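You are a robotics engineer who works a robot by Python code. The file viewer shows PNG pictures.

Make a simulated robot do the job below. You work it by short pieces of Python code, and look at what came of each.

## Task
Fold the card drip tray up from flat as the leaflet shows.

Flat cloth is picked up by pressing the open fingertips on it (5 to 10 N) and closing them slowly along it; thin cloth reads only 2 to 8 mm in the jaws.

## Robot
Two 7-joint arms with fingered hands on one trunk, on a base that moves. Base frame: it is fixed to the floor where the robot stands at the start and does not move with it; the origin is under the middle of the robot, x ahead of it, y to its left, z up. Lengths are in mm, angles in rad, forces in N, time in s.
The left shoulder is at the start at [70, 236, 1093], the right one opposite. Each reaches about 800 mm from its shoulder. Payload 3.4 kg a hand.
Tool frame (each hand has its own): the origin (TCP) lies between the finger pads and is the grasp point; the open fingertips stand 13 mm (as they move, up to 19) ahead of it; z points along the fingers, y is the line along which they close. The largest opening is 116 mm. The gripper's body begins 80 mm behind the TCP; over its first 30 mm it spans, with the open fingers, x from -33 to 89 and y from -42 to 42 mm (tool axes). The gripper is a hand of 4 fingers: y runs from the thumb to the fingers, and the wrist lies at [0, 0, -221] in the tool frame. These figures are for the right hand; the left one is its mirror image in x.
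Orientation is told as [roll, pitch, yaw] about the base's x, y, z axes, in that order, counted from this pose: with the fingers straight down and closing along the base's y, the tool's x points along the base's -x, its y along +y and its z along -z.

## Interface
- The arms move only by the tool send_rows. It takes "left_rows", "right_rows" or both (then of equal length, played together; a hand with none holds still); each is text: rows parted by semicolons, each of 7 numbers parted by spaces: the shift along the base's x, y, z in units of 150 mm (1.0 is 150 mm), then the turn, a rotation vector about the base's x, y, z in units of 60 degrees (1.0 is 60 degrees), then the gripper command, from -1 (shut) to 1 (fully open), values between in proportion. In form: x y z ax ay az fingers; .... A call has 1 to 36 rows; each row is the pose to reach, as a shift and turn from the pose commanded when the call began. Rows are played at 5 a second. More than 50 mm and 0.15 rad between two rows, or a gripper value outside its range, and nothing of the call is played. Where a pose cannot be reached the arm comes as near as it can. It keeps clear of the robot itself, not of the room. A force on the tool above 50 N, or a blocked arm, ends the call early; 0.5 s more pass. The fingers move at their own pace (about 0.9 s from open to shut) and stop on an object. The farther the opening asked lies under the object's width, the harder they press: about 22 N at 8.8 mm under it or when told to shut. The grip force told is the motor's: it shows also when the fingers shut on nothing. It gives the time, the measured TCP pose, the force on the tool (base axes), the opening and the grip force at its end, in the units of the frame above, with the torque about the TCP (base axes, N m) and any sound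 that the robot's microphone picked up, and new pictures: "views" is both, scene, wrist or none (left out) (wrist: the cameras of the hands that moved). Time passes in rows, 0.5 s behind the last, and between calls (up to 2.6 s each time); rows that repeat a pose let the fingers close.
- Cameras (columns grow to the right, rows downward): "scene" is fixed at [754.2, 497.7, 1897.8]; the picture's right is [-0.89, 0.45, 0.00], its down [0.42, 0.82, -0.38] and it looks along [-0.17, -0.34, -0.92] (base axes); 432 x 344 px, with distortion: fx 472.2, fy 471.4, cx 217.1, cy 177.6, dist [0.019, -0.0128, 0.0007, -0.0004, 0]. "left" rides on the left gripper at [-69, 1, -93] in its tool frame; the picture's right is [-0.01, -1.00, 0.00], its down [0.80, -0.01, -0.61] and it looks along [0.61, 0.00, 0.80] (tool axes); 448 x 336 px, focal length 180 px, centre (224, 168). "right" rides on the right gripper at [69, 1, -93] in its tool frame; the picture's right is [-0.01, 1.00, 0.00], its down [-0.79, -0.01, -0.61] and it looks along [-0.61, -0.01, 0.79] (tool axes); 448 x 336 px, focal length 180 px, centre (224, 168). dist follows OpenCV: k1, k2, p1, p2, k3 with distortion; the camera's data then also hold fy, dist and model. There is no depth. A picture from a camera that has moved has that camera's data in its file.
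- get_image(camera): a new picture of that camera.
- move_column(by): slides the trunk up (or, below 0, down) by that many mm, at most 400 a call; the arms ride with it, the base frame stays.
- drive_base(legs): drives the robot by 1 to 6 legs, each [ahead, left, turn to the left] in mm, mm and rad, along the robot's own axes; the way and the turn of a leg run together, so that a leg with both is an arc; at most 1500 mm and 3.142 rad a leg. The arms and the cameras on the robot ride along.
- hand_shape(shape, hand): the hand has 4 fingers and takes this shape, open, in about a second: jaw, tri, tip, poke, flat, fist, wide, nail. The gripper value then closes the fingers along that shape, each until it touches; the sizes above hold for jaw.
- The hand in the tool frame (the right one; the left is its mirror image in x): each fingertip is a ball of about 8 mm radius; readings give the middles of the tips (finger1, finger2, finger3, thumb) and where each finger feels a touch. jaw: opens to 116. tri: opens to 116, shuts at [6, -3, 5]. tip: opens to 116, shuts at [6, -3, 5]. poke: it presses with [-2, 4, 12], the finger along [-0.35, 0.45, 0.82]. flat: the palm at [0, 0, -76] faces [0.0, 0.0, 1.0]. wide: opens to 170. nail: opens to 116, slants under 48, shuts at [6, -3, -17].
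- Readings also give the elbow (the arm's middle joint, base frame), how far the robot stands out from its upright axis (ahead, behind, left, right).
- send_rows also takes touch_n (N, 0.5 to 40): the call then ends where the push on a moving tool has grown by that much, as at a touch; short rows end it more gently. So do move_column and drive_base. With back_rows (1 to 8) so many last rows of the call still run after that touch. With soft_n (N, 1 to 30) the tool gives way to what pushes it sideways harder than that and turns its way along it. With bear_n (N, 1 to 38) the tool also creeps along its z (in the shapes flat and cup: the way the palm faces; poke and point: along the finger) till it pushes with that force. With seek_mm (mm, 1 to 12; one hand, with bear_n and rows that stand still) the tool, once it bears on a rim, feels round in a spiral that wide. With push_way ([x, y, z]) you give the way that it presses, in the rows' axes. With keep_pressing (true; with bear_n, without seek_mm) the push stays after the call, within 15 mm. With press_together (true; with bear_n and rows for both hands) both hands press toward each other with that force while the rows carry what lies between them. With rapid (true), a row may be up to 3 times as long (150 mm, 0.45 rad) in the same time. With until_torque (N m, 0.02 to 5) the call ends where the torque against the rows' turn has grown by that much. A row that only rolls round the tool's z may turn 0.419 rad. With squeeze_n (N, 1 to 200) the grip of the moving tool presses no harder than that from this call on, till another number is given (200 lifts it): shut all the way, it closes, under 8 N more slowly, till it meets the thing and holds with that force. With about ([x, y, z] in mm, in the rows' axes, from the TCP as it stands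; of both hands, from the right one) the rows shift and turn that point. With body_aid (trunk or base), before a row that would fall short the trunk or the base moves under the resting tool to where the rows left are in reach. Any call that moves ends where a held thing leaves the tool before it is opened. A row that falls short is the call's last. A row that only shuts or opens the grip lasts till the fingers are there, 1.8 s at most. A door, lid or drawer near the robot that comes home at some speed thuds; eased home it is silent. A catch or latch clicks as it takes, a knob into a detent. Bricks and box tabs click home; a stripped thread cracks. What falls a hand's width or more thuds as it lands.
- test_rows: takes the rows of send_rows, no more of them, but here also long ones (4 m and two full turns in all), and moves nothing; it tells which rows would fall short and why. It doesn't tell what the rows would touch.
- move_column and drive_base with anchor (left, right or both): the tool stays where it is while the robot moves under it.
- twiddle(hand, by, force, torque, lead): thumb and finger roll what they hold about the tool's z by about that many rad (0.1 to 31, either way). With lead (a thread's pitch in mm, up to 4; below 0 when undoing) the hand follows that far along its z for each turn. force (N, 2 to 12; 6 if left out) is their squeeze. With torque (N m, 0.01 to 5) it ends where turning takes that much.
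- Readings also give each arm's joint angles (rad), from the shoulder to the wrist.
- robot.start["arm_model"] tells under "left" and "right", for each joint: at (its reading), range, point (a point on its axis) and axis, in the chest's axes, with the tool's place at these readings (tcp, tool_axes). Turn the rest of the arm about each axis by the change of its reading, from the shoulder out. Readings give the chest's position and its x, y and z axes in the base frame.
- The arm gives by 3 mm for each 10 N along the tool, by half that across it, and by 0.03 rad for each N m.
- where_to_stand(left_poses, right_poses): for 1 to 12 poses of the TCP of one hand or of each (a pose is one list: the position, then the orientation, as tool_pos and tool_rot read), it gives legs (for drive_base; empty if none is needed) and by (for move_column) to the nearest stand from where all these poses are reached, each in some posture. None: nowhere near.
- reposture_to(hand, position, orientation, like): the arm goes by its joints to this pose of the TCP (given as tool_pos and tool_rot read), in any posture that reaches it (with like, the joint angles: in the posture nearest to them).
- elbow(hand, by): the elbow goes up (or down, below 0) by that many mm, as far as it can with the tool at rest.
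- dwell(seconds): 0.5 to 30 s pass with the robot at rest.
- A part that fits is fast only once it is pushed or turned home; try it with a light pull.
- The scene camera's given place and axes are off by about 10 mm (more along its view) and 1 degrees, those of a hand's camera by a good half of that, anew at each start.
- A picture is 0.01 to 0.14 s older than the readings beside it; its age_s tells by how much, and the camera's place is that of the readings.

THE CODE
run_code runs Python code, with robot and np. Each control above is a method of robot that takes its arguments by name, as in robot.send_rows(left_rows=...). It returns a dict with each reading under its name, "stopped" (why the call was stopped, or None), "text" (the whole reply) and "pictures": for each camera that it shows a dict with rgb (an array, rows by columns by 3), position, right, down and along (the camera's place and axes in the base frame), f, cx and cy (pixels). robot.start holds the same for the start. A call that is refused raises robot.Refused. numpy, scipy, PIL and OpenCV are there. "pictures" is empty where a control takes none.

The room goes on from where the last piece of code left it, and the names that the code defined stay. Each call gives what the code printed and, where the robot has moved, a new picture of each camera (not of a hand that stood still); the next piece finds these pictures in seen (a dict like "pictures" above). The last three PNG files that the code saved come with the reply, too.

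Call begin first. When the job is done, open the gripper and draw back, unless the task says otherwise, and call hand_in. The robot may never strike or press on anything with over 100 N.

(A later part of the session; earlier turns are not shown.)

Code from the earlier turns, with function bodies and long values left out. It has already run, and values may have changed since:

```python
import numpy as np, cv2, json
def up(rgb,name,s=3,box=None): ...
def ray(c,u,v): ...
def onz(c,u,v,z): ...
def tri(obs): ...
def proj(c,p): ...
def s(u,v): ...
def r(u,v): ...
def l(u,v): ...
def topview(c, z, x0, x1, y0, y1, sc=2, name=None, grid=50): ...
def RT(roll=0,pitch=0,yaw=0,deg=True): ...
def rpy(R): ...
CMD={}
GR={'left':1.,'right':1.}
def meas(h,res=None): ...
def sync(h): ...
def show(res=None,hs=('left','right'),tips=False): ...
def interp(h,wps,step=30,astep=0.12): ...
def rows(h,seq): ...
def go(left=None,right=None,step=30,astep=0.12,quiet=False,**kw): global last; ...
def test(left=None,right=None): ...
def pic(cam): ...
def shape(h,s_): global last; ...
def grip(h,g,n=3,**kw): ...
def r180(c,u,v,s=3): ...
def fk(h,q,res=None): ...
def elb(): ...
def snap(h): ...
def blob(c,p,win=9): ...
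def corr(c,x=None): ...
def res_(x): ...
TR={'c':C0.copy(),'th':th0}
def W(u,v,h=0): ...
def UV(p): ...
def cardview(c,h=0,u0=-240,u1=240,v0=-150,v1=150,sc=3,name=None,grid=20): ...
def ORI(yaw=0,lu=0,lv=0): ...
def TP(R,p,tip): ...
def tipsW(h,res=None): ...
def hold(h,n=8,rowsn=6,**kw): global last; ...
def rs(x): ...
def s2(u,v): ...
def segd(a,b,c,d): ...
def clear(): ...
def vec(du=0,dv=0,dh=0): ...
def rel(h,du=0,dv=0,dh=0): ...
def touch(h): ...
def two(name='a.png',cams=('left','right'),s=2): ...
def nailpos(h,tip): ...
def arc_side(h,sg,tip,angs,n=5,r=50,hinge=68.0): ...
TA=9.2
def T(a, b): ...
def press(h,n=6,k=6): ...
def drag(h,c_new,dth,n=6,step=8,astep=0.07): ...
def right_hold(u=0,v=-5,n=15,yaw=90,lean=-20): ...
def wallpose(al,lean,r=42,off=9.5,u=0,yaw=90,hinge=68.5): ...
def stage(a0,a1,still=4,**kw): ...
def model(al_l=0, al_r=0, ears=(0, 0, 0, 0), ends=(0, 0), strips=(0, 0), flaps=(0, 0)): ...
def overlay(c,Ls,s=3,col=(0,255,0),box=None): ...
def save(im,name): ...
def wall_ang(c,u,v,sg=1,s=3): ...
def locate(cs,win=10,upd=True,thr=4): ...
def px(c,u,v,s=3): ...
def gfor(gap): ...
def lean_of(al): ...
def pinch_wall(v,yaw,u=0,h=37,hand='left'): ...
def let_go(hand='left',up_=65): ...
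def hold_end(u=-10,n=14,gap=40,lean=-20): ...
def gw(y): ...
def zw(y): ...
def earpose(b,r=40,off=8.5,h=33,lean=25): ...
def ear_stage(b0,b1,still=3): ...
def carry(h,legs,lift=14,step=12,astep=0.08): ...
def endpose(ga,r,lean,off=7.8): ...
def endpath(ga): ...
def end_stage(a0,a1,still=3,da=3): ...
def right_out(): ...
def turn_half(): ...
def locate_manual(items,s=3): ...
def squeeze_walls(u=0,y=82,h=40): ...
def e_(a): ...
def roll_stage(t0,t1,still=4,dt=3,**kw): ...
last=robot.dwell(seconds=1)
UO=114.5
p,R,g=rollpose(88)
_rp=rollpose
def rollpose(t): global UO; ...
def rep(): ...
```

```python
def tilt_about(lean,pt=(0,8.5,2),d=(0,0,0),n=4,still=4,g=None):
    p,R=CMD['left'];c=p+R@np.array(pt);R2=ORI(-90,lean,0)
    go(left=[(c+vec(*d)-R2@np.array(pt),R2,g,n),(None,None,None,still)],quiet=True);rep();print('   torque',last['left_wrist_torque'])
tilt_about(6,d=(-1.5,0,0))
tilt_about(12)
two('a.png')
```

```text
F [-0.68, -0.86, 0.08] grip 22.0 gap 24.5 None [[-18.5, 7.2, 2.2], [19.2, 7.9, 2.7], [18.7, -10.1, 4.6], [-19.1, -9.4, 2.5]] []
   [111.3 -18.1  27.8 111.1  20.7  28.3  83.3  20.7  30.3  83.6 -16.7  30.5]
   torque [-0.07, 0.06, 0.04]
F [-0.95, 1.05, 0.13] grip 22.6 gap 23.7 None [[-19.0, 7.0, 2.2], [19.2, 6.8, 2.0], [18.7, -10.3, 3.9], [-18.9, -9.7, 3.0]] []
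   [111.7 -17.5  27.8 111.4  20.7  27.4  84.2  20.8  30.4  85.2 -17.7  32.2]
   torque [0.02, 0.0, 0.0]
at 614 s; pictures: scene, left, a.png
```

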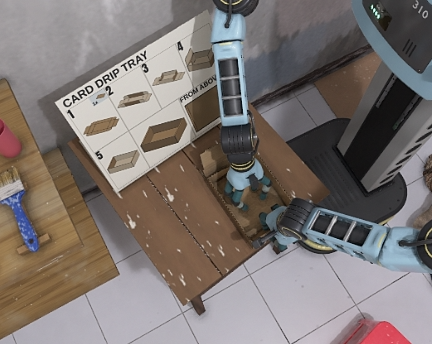

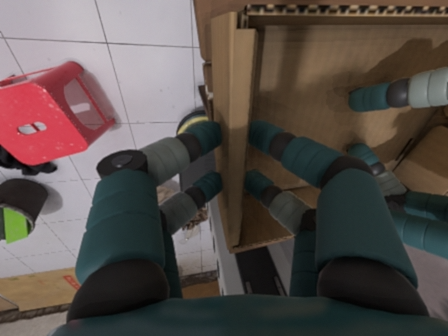

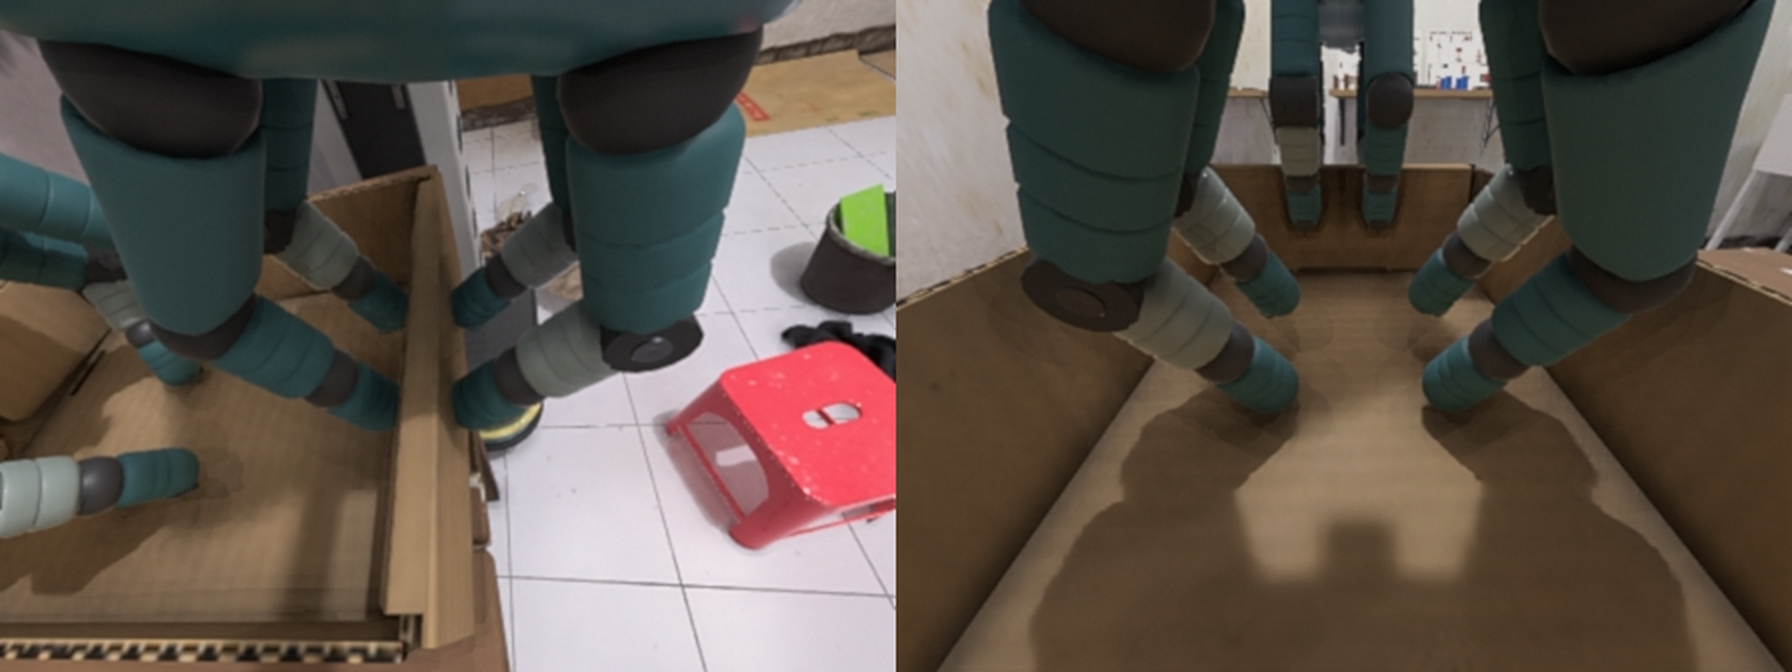

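```python
cA=snap('left');cR=snap('right')
def enh(rgb,g=0.6): return (255*(np.asarray(rgb)/255.)**g).astype(np.uint8)
cA2=dict(cA);cA2['rgb']=enh(cA['rgb']);cR2=dict(cR);cR2['rgb']=enh(cR['rgb'],0.5)
M=model(89,89,ears=(90,90,90,90),ends=(62,90),strips=(0,90),flaps=(0,75))
save(overlay(cA2,M,s=8,box=(190,0,310,130)),'a.png');save(overlay(cR2,M,s=9,box=(150,185,300,270)),'b.png')
up(cA2['rgb'],'c.png',5,(170,0,330,260))
```

```text
at 614 s; pictures: a.png, b.png, c.png
```

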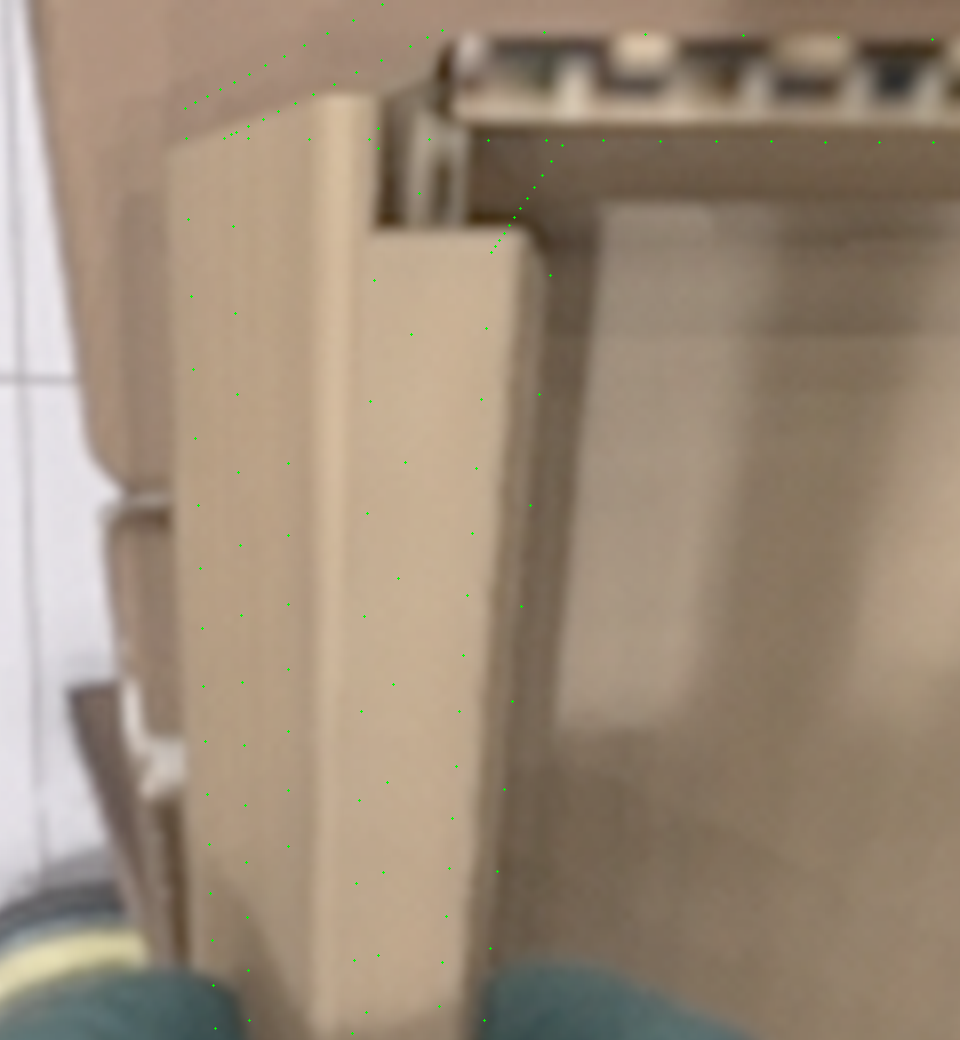

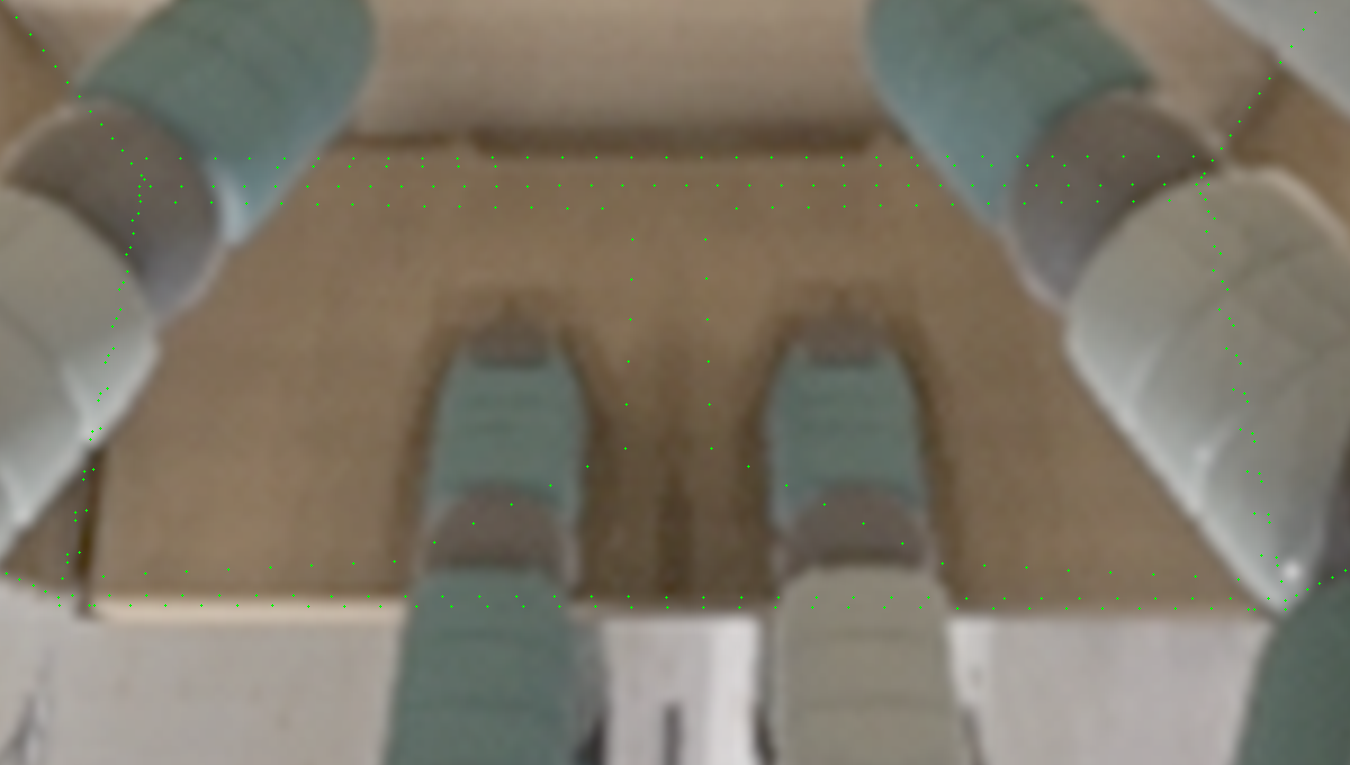

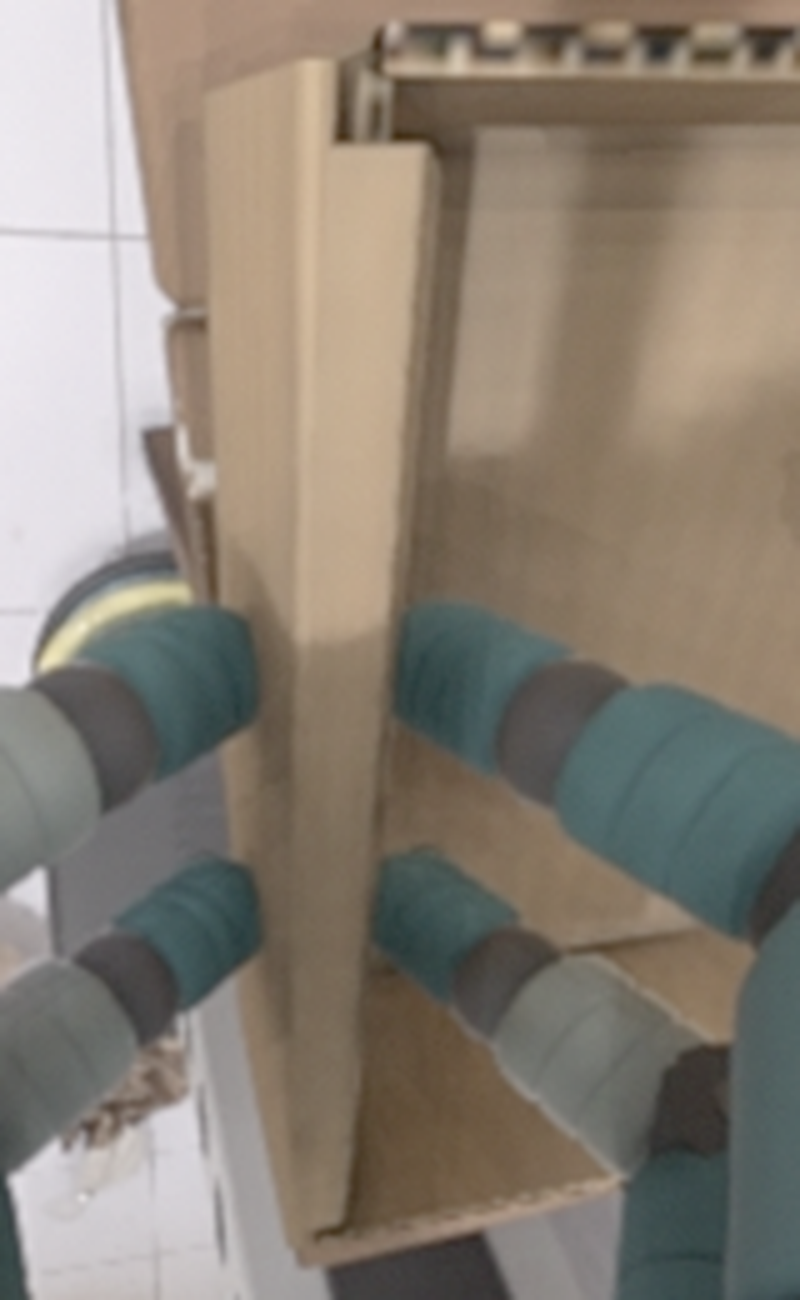

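```python
def pinchpose(uo,h,gap,lean):
    R=ORI(-90,lean,0);return TP(R,W(uo,0,h),[0,gap/2+8,4.7]),R,gfor(gap)
sync('left')
go(left=[pinchpose(112,27,24,8)+(5,),(None,None,None,3)],quiet=True);rep()
go(left=[pinchpose(112,13,28,3)+(8,),(None,None,None,3)],quiet=True);rep();two('a.png')
```

```text
F [-1.27, 5.15, -1.95] grip 0.2 gap 23.7 None [[-18.9, 10.6, 4.5], [18.7, 10.1, 2.7], [19.1, -8.5, 4.5], [-19.8, -8.4, 5.2]] []
   [110.4 -21.3  30.7 110.3  16.6  29.9  78.7  16.4  34.3  79.4 -21.8  34.8]
F [-2.69, 15.95, 18.76] grip 0.0 gap 26.8 None [[-18.9, 10.7, 2.2], [19.3, 9.5, 2.2], [18.9, -10.5, 5.7], [-18.3, -11.3, 4.9]] []
   [107.9 -21.2  23.1 108.2  17.3  22.3  75.   17.3  23.2  75.7 -19.9  23.2]
at 619 s; pictures: scene, left, a.png
```

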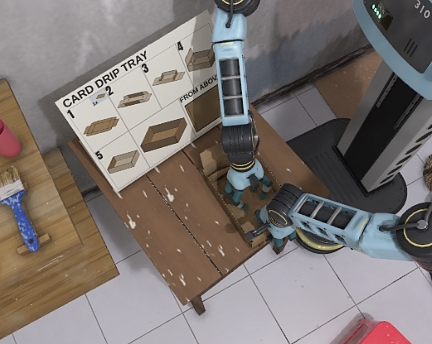

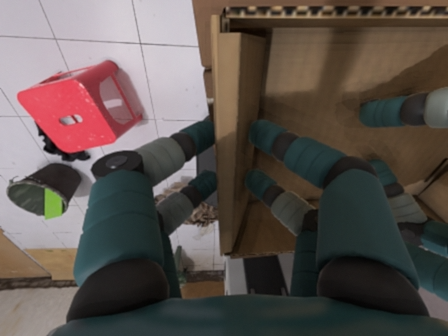

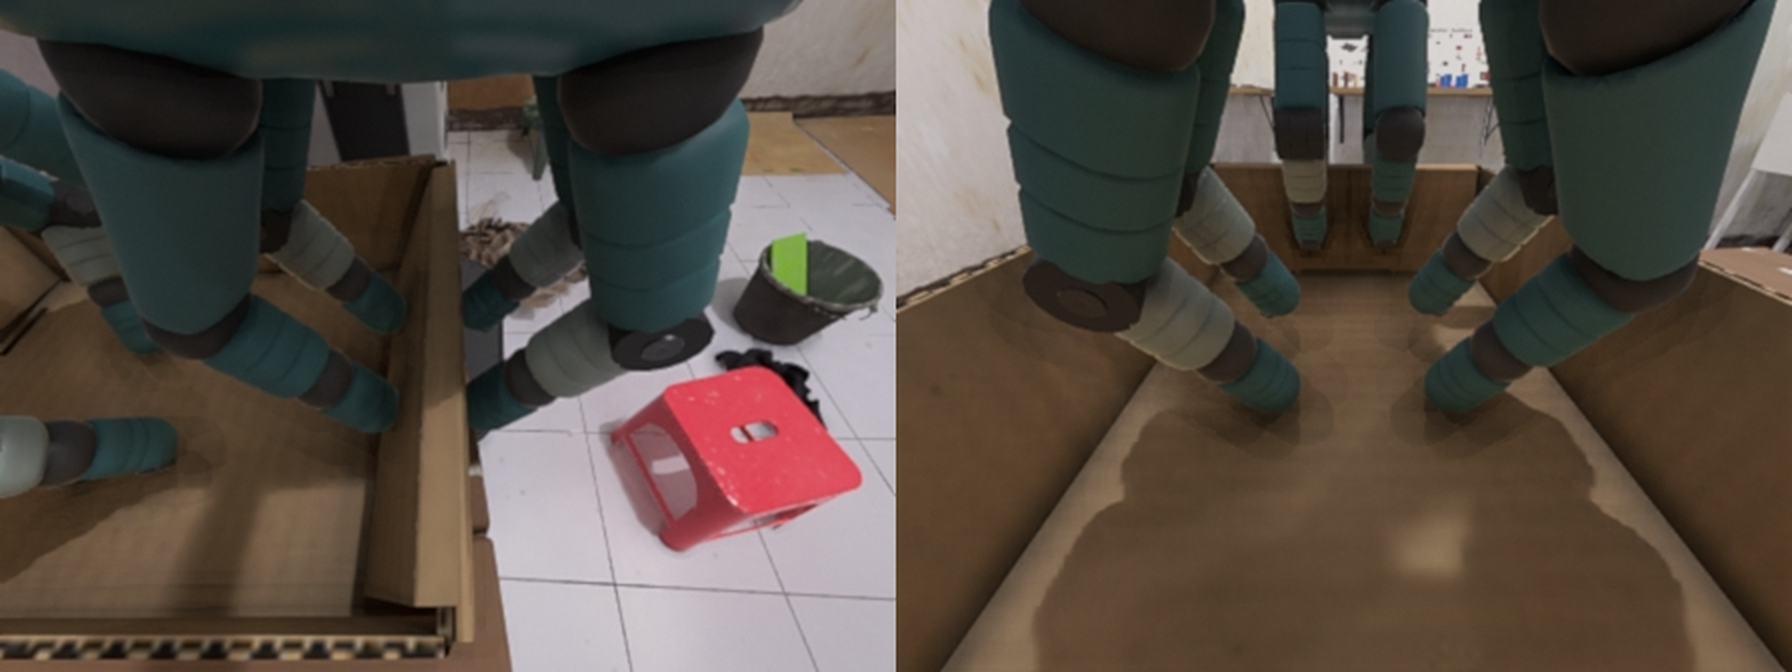

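```python
go(left=[(rel('left',4,0,8),None,None,3),(None,None,None,3)],quiet=True);rep()
sync('left');print(UV(CMD['left'][0]))
go(left=[(rel('left',-2,0,0),None,gfor(36),4),(None,None,None,4)],quiet=True);rep();two('a.png')
```

```text
F [-1.77, 7.45, -1.43] grip 0.1 gap 27.2 None [[-19.8, 9.0, 2.0], [18.9, 8.9, 2.6], [18.4, -12.4, 4.8], [-19.4, -11.1, 4.3]] []
   [110.6 -21.3  25.9 110.9  17.2  25.1  77.1  17.3  26.4  78.4 -20.4  27.1]
[95.3 -1.7 28.1]
F [0.21, -0.52, 0.64] grip 0.1 gap 37.2 None [None, None, [18.9, -21.6, 9.4], [-19.1, -19.9, 9.2]] []
   [117.3 -18.7  22.7 117.2  18.7  21.7  64.4  18.8  25.8  65.1 -18.4  27.2]
at 624 s; pictures: scene, left, a.png
```

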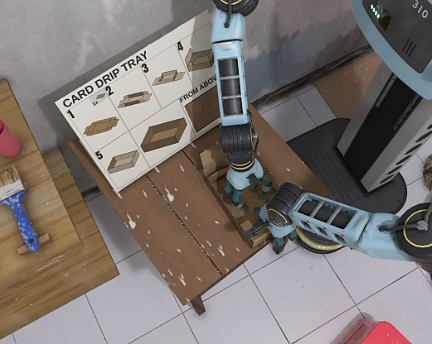

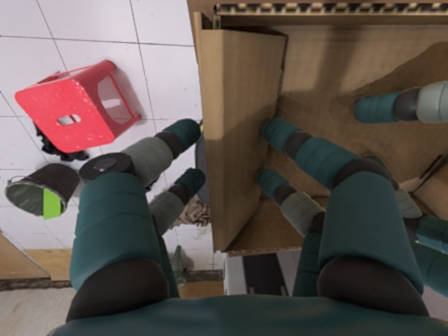

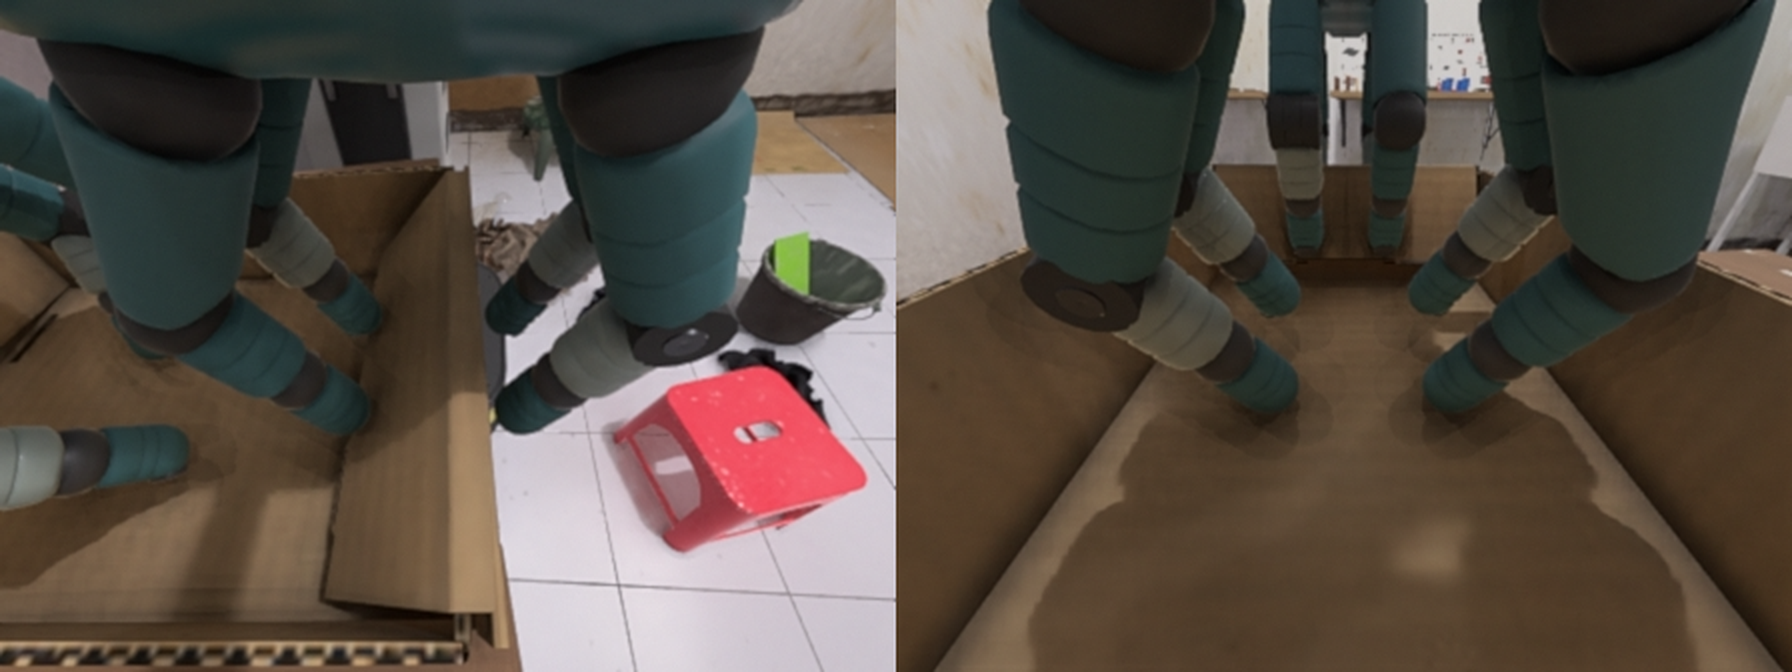

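```python
sync('left')
go(left=[pinchpose(116,16,32,2)+(5,),pinchpose(115,12.5,29,2)+(4,),(None,None,None,4)],quiet=True);rep();two('a.png')
```

```text
F [-0.03, -0.68, 0.96] grip 0.0 gap 30.1 None [None, None, [19.0, -17.3, 8.7], None] []
   [115.9 -19.7  11.5 116.2  18.5  11.3  70.1  18.7  13.8  70.  -18.9  13.8]
at 628 s; pictures: scene, left, a.png
```

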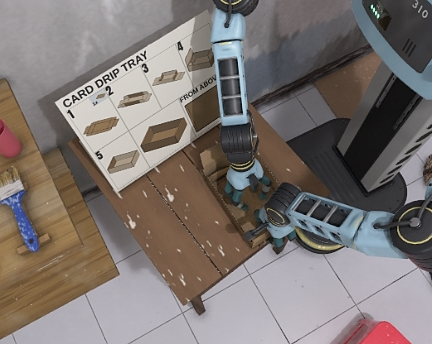

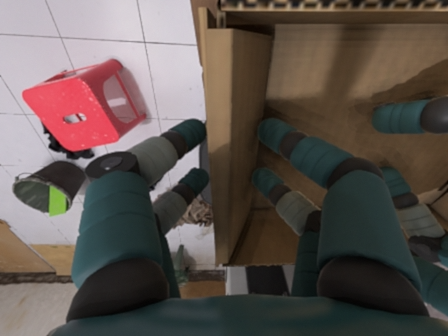

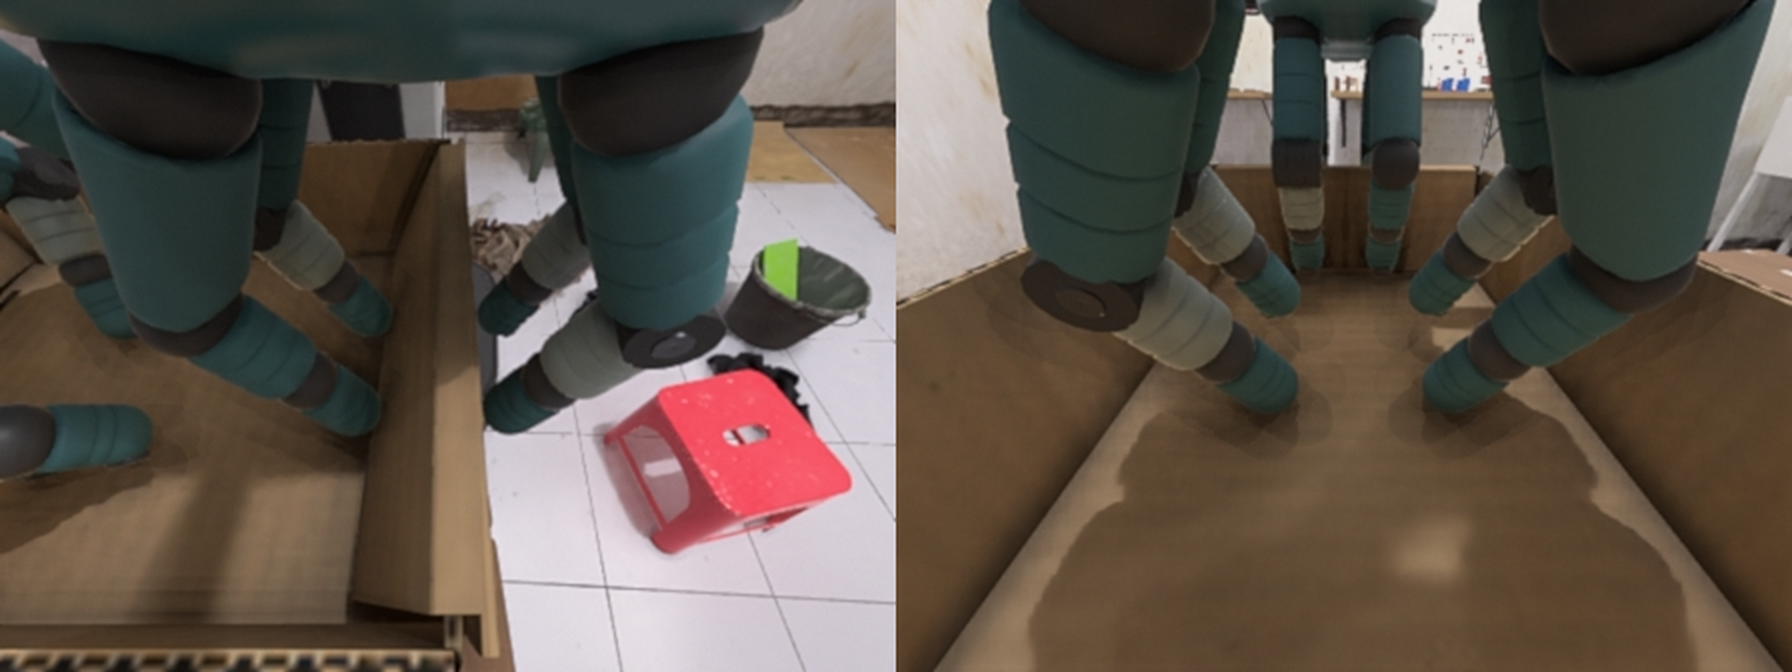

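```python
for uo,gap in((113.5,22),(112,16),(111.5,10)):
    go(left=[pinchpose(uo,12.5,gap,3)+(4,),(None,None,None,4)],quiet=True);rep()
    F=last.get('left_mean force') or last['left_contact_force']
    if np.linalg.norm(F)>14: break
two('a.png');print(last['text'])
```

```text
F [-1.2, 0.6, 0.1] grip 6.5 gap 23.8 None [[-19.9, 8.6, 2.3], [19.1, 8.7, 3.7], [19.0, -10.8, 5.2], [-20.2, -11.1, 4.7]] []
   [110.6 -19.4  13.8 110.7  18.2  13.6  79.2  17.9  15.2  79.  -19.7  14.9]
F [0.71, 4.54, 0.02] grip 12.5 gap 20.8 None [[-18.9, 5.5, 1.9], [19.2, 5.7, 2.1], [18.7, -3.8, 1.4], [-18.2, -3.4, 1.9]] ['heard: click, click, click, click']
   [109.2 -19.3  13.6 109.4  18.7  12.9  88.8  18.3  14.3  87.  -18.7  13.3]
F [-0.25, 2.22, -0.01] grip 21.9 gap 20.3 None [[-19.2, 4.9, 1.2], [19.1, 3.8, 0.5], [19.3, -4.9, 0.7], [-18.4, -4.6, 0.0]] []
   [109.1 -19.3  12.6 108.6  19.1  12.8  89.2  18.3  14.   88.8 -20.   14.6]
time_s: 634.0
left_tool_pos: [497.5, 288.5, 735.0]
left_tool_rot: [-0.042, 0.001, 0.077]
left_contact_force: [0.3, 2.8, 0.0]
left_mean force: [-0.25, 2.22, -0.01]
left_wrist_torque: [0.03, -0.01, 0.09]
left_finger_gap: 20.3
left_grip_force: 21.9
left_shape: jaw
left_fingertips: [[-19.0, 10.3, 0.9], [19.4, 9.9, 0.8], [18.6, -9.5, 0.4], [-19.7, -10.1, -0.2]]
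left_touch: [[-19.2, 4.9, 1.2], [19.1, 3.8, 0.5], [19.3, -4.9, 0.7], [-18.4, -4.6, 0.0]]
left_joint angles: [1.361, 0.567, -2.19, 1.58, -1.798, 0.812, -0.344]
left_elbow: [378.1, 488.5, 1160.8]
right_tool_pos: [508.3, 180.8, 741.6]
right_tool_rot: [-0.011, -0.341, 1.649]
right_contact_force: [1.8, -3.4, 18.0]
right_mean force: [1.48, -3.6, 17.18]
right_still pressing with: 18
right_wrist_torque: [-0.36, -0.26, -0.07]
right_finger_gap: 38.8
right_grip_force: 0.6
right_shape: jaw
right_fingertips: [[18.3, 24.2, 3.5], [-19.3, 26.3, 5.0], [-18.5, -27.2, 3.4], [18.9, -25.5, 4.8]]
right_touch: [[22.6, 26.3, 12.1], -, -, [23.5, -27.9, 12.8]]
right_joint angles: [1.157, 0.164, -1.941, 1.22, -1.653, 0.735, 1.005]
right_elbow: [392.4, -125.6, 1112.0]
left joints allow a turn about the tool's z of: [2.618, -3.491]
trunk travel left (down, up): [-735.0, 205.0]
robot x, y, heading: [71.9, 128.7, 0.0]
stands out: [517.0, 263.0, 441.0, 328.0]
chest position: [78.1, 131.1, 1230.0]
chest axes: [[1.0, -0.002, -0.0019], [0.002, 1.0, -0.0005], [0.0019, 0.0005, 1.0]]
at 634 s; pictures: scene, left, a.png
```

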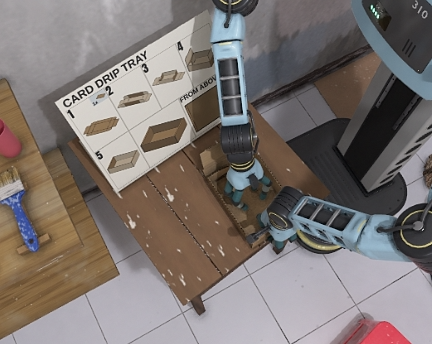

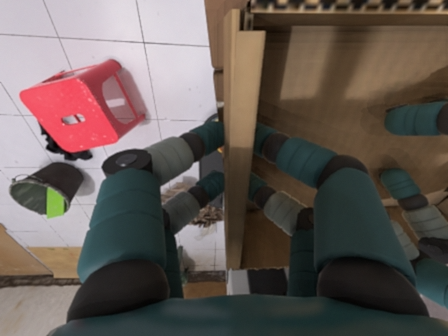

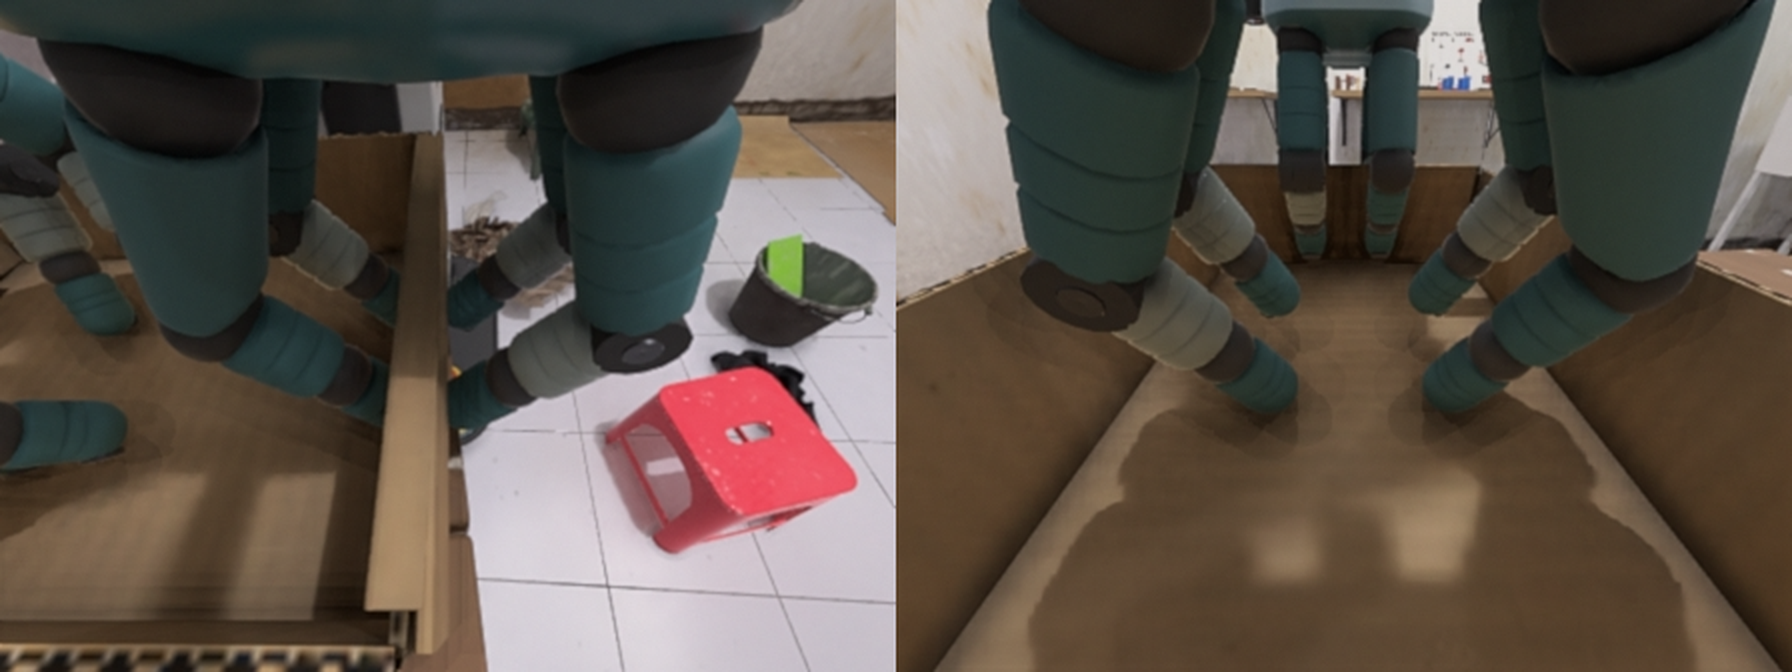

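```python
go(left=[(rel('left',1,0,0),None,gfor(40),6),(None,None,None,4)],quiet=True);rep();sync('left')
go(left=[(rel('left',0,0,60),None),(W(100,0,130),ORI(-90,5,0),1)],step=15,quiet=True);rep();sync('left')
cA=snap('left');cR=snap('right')
M=model(89,89,ears=(90,90,90,90),ends=(62,90),strips=(0,90),flaps=(0,90))
save(overlay(cA,M),'a.png');cR2=dict(cR);cR2['rgb']=enh(cR['rgb'],0.5);save(overlay(cR2,M,s=9,box=(150,185,300,270)),'b.png')
```

```text
F [0.15, -0.07, -0.09] grip 0.1 gap 39.5 None None ['heard: click, click']
   [128.2 -19.3  11.3 127.1  18.8  11.6  72.1  19.   15.2  71.  -18.6  13.8]
F None grip 0.0 gap 115.4 None None []
   [164.6 -19.4 120.  164.9  18.4 120.9  32.8  18.3 132.8  33.7 -20.1 132. ]
at 639 s; pictures: scene, left, a.png, b.png
```

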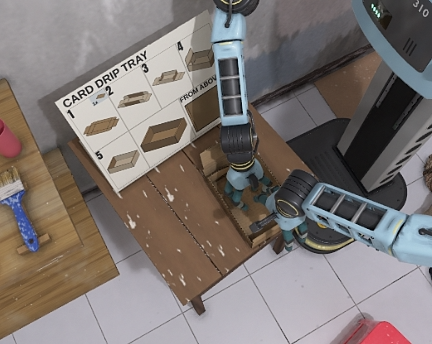

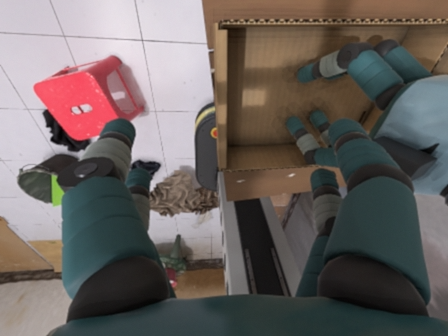

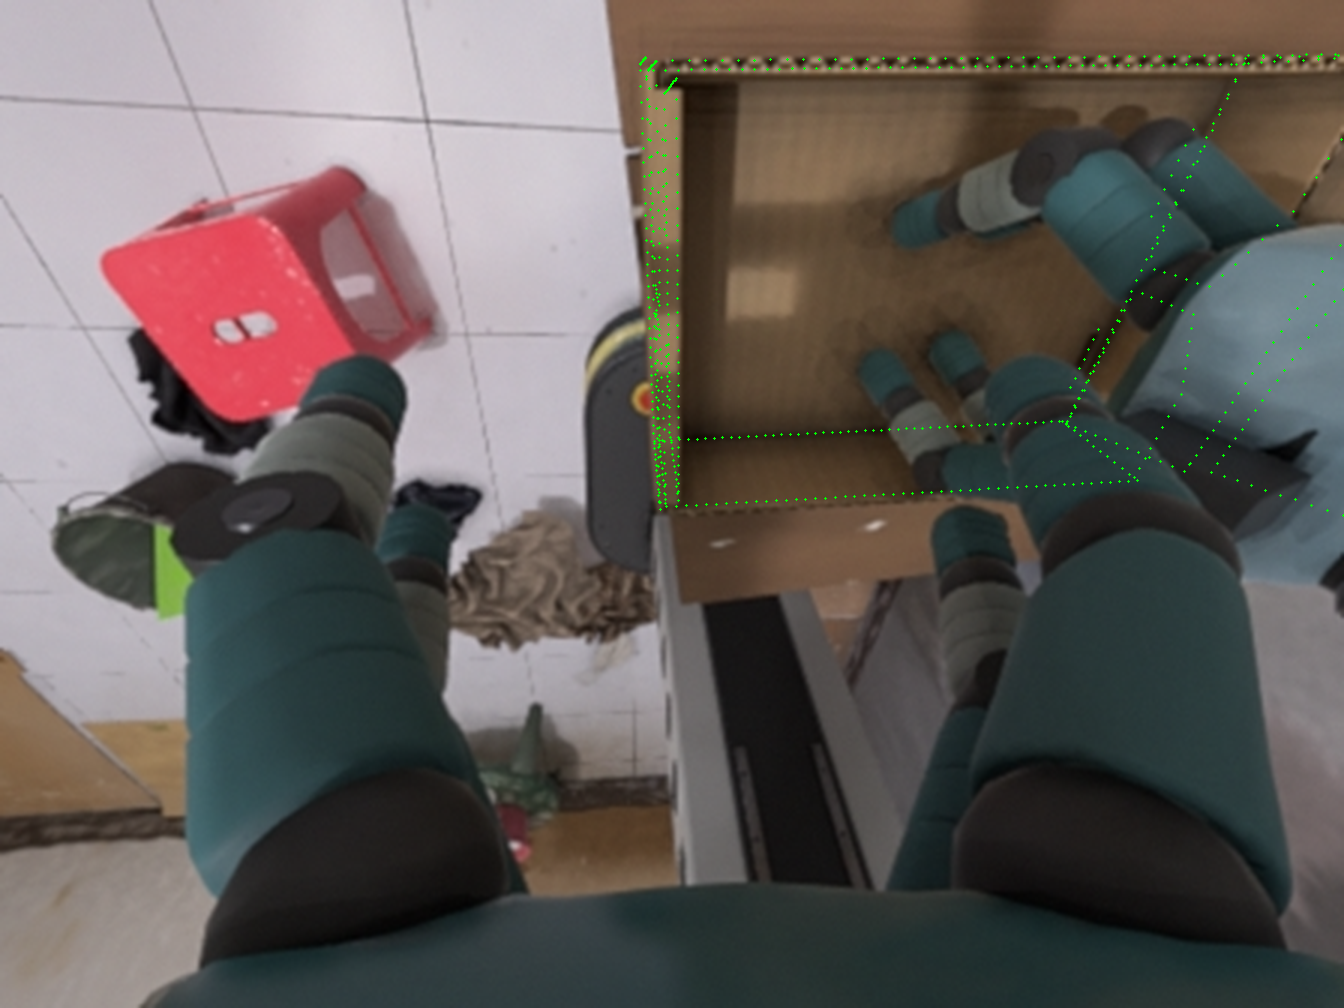

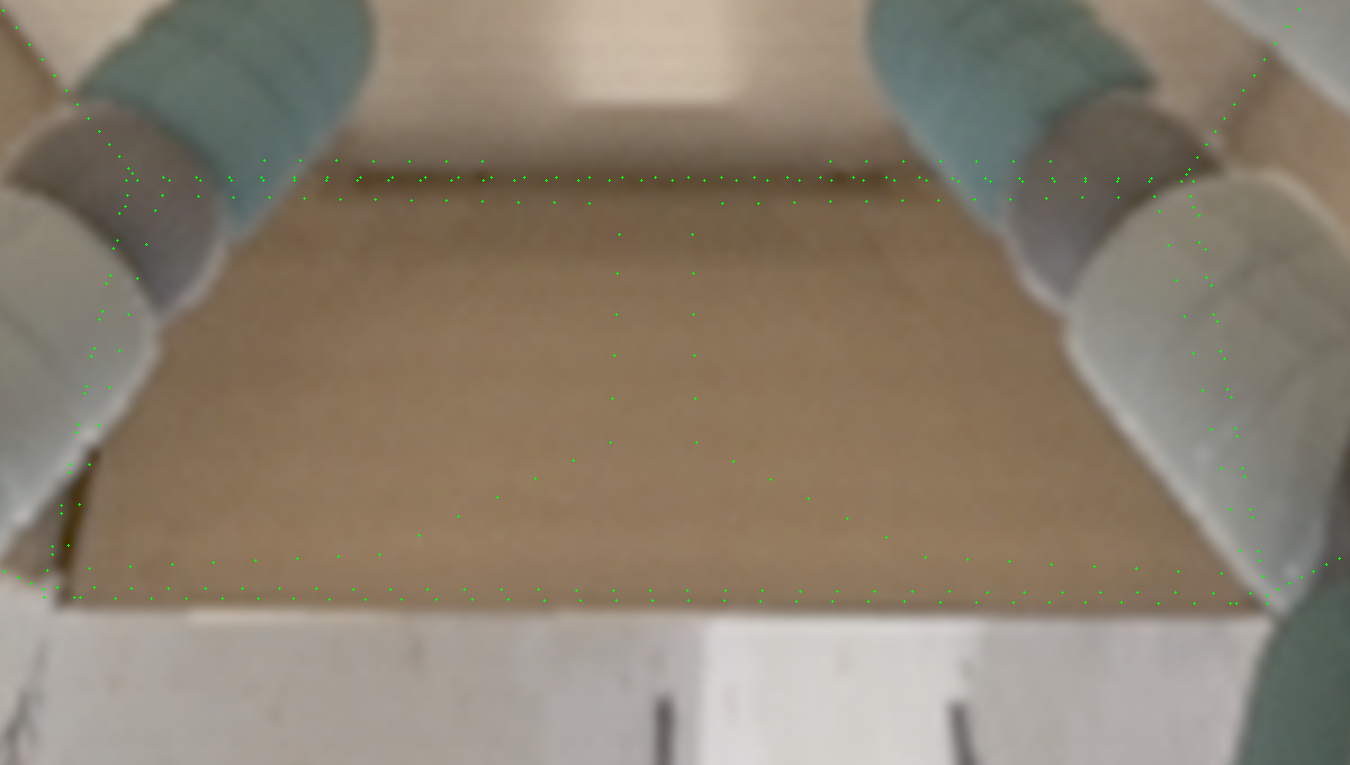

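```python
go(left=[(W(140,0,150),ORI(-45,5,0))],quiet=True)
right_out();sync('left')
go(left=[(W(60,0,150),ORI(0)),(W(20,0,120),ORI(0),1)],quiet=True);sync('left')
cA=snap('left');save(overlay(cA,M),'a.png')
cardview(corr(cA),h=49.3,v0=-100,v1=100,u0=-140,u1=140,sc=4,grid=10,name='b.png')
```

```text
right arm axis to leaflet top: 192
at 647 s; pictures: scene, right, left, a.png, b.png
```

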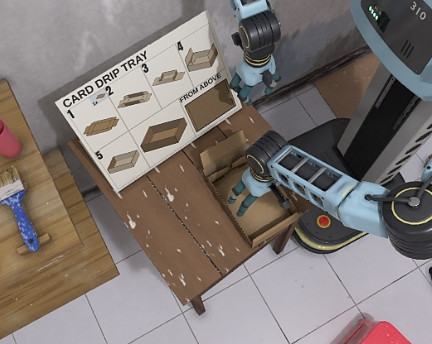

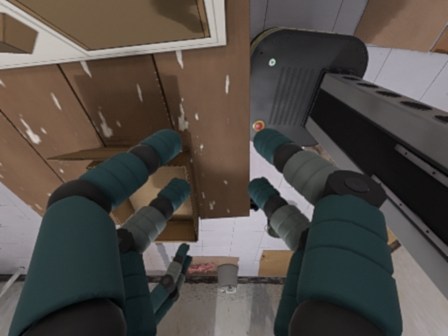

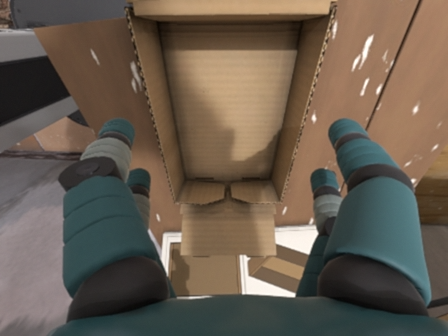

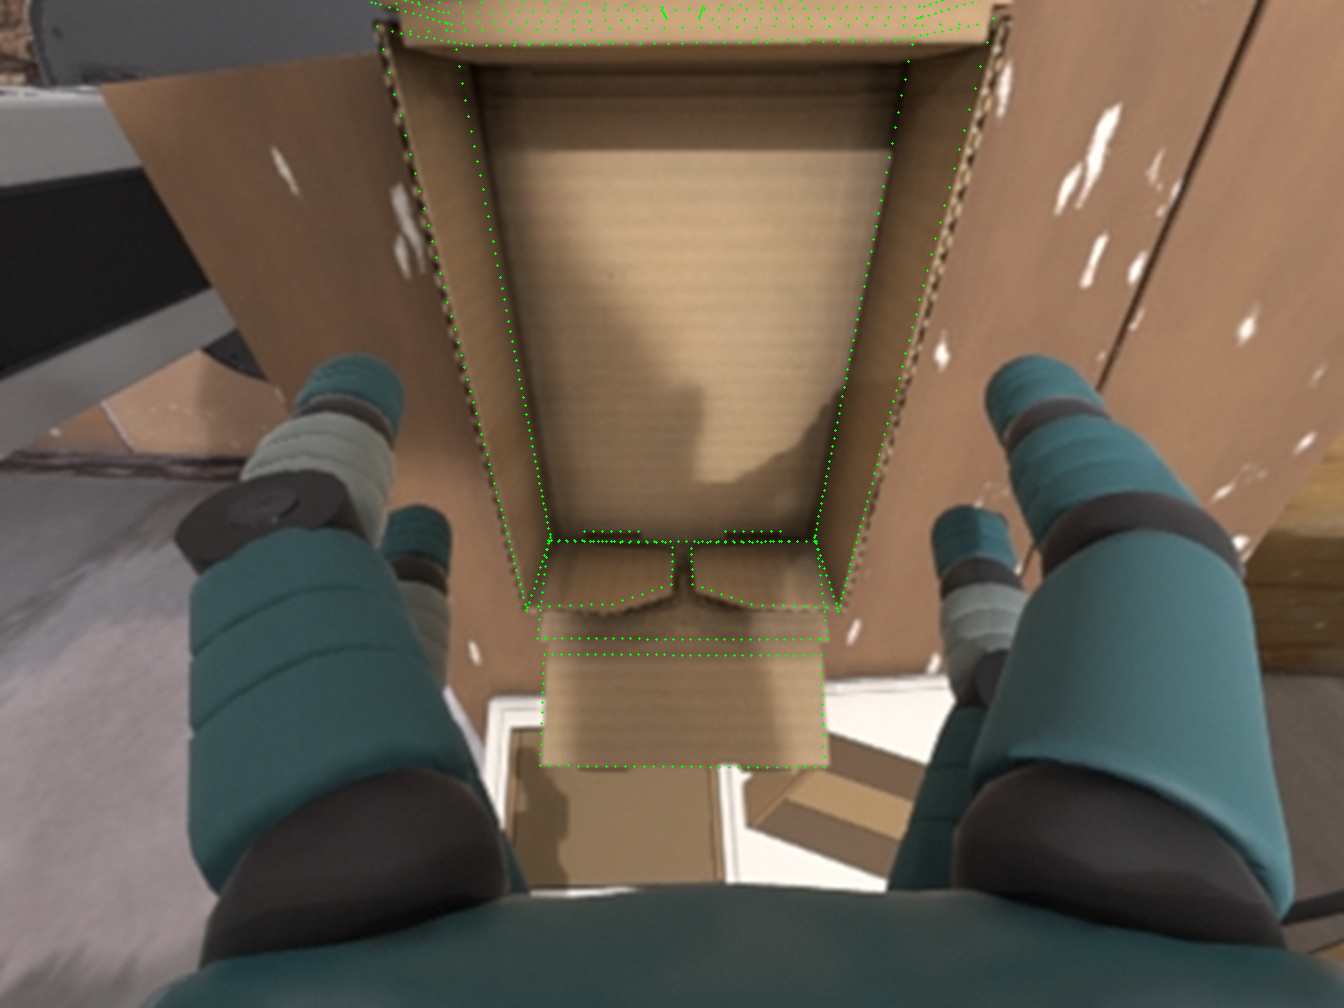

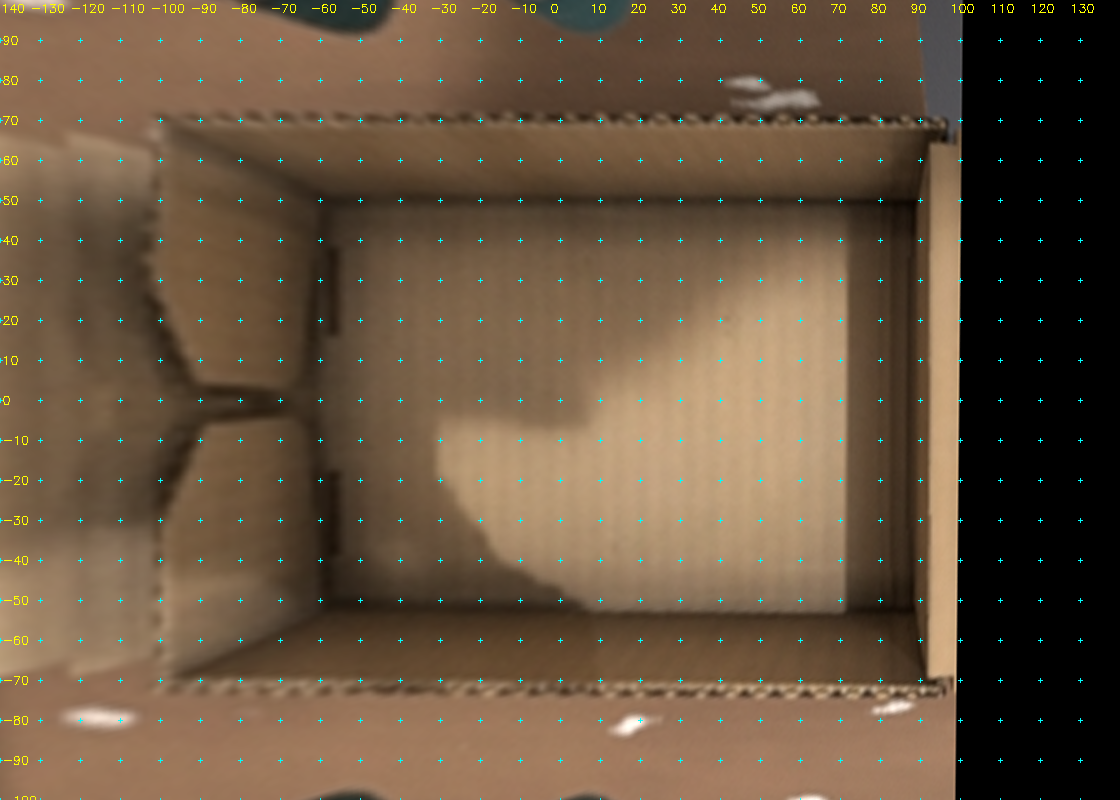

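```python
TR['c']=TR['c']+vec(-2,-1.2,0)
pinch_wall(70,0)
d=TA+90-180-TR['th']
assert len([t for t in last['left_touch'] if t])>=3 and not last['stopped']
carry('left',[(T(-30,100),0),(T(-30,100),d),(T(-30,108),d)],lift=10);TR['th']+=180
assert not last['stopped']
let_go()
go(left=[(W(0,-20,135),ORI(-90)),(W(25,0,135),ORI(0),1)],quiet=True);sync('left')
M2=model(88,88,ears=(88,88,88,88),ends=(90,62),strips=(90,0),flaps=(90,0))
cA=snap('left');save(overlay(cA,M2),'b.png')
```

```text
t 653.9 stopped: None []
  left [437.4, 183.2, 756.4] [ 0.2 -0.2 94.6] F [-0.7, 0.4, 0.0] gap 4.2 grip 12.0 q [1.37, 0.32, -2.16, 1.71, -1.91, 0.98, 1.64]
touch [[-19.1, 1.5, 3.1], [19.3, 1.4, 2.4], [19.1, -0.4, 3.7], [-18.5, -0.3, 3.4]] mean [0.01, -0.02, 0.06]
t 665.3 stopped: None []
  left [574.2, 196.9, 757.2] [  0.2   0.  -80.5] F [-0.1, 0.1, -1.0] gap 3.3 grip 11.7 q [1.34, 0.19, -2.08, 1.12, -1.56, 0.97, -1.98]
predicted {'c': array([506.4, 186.2, 721. ]), 'th': np.float64(-80.82521978220512)}
at 675 s; pictures: scene, left, b.png
```

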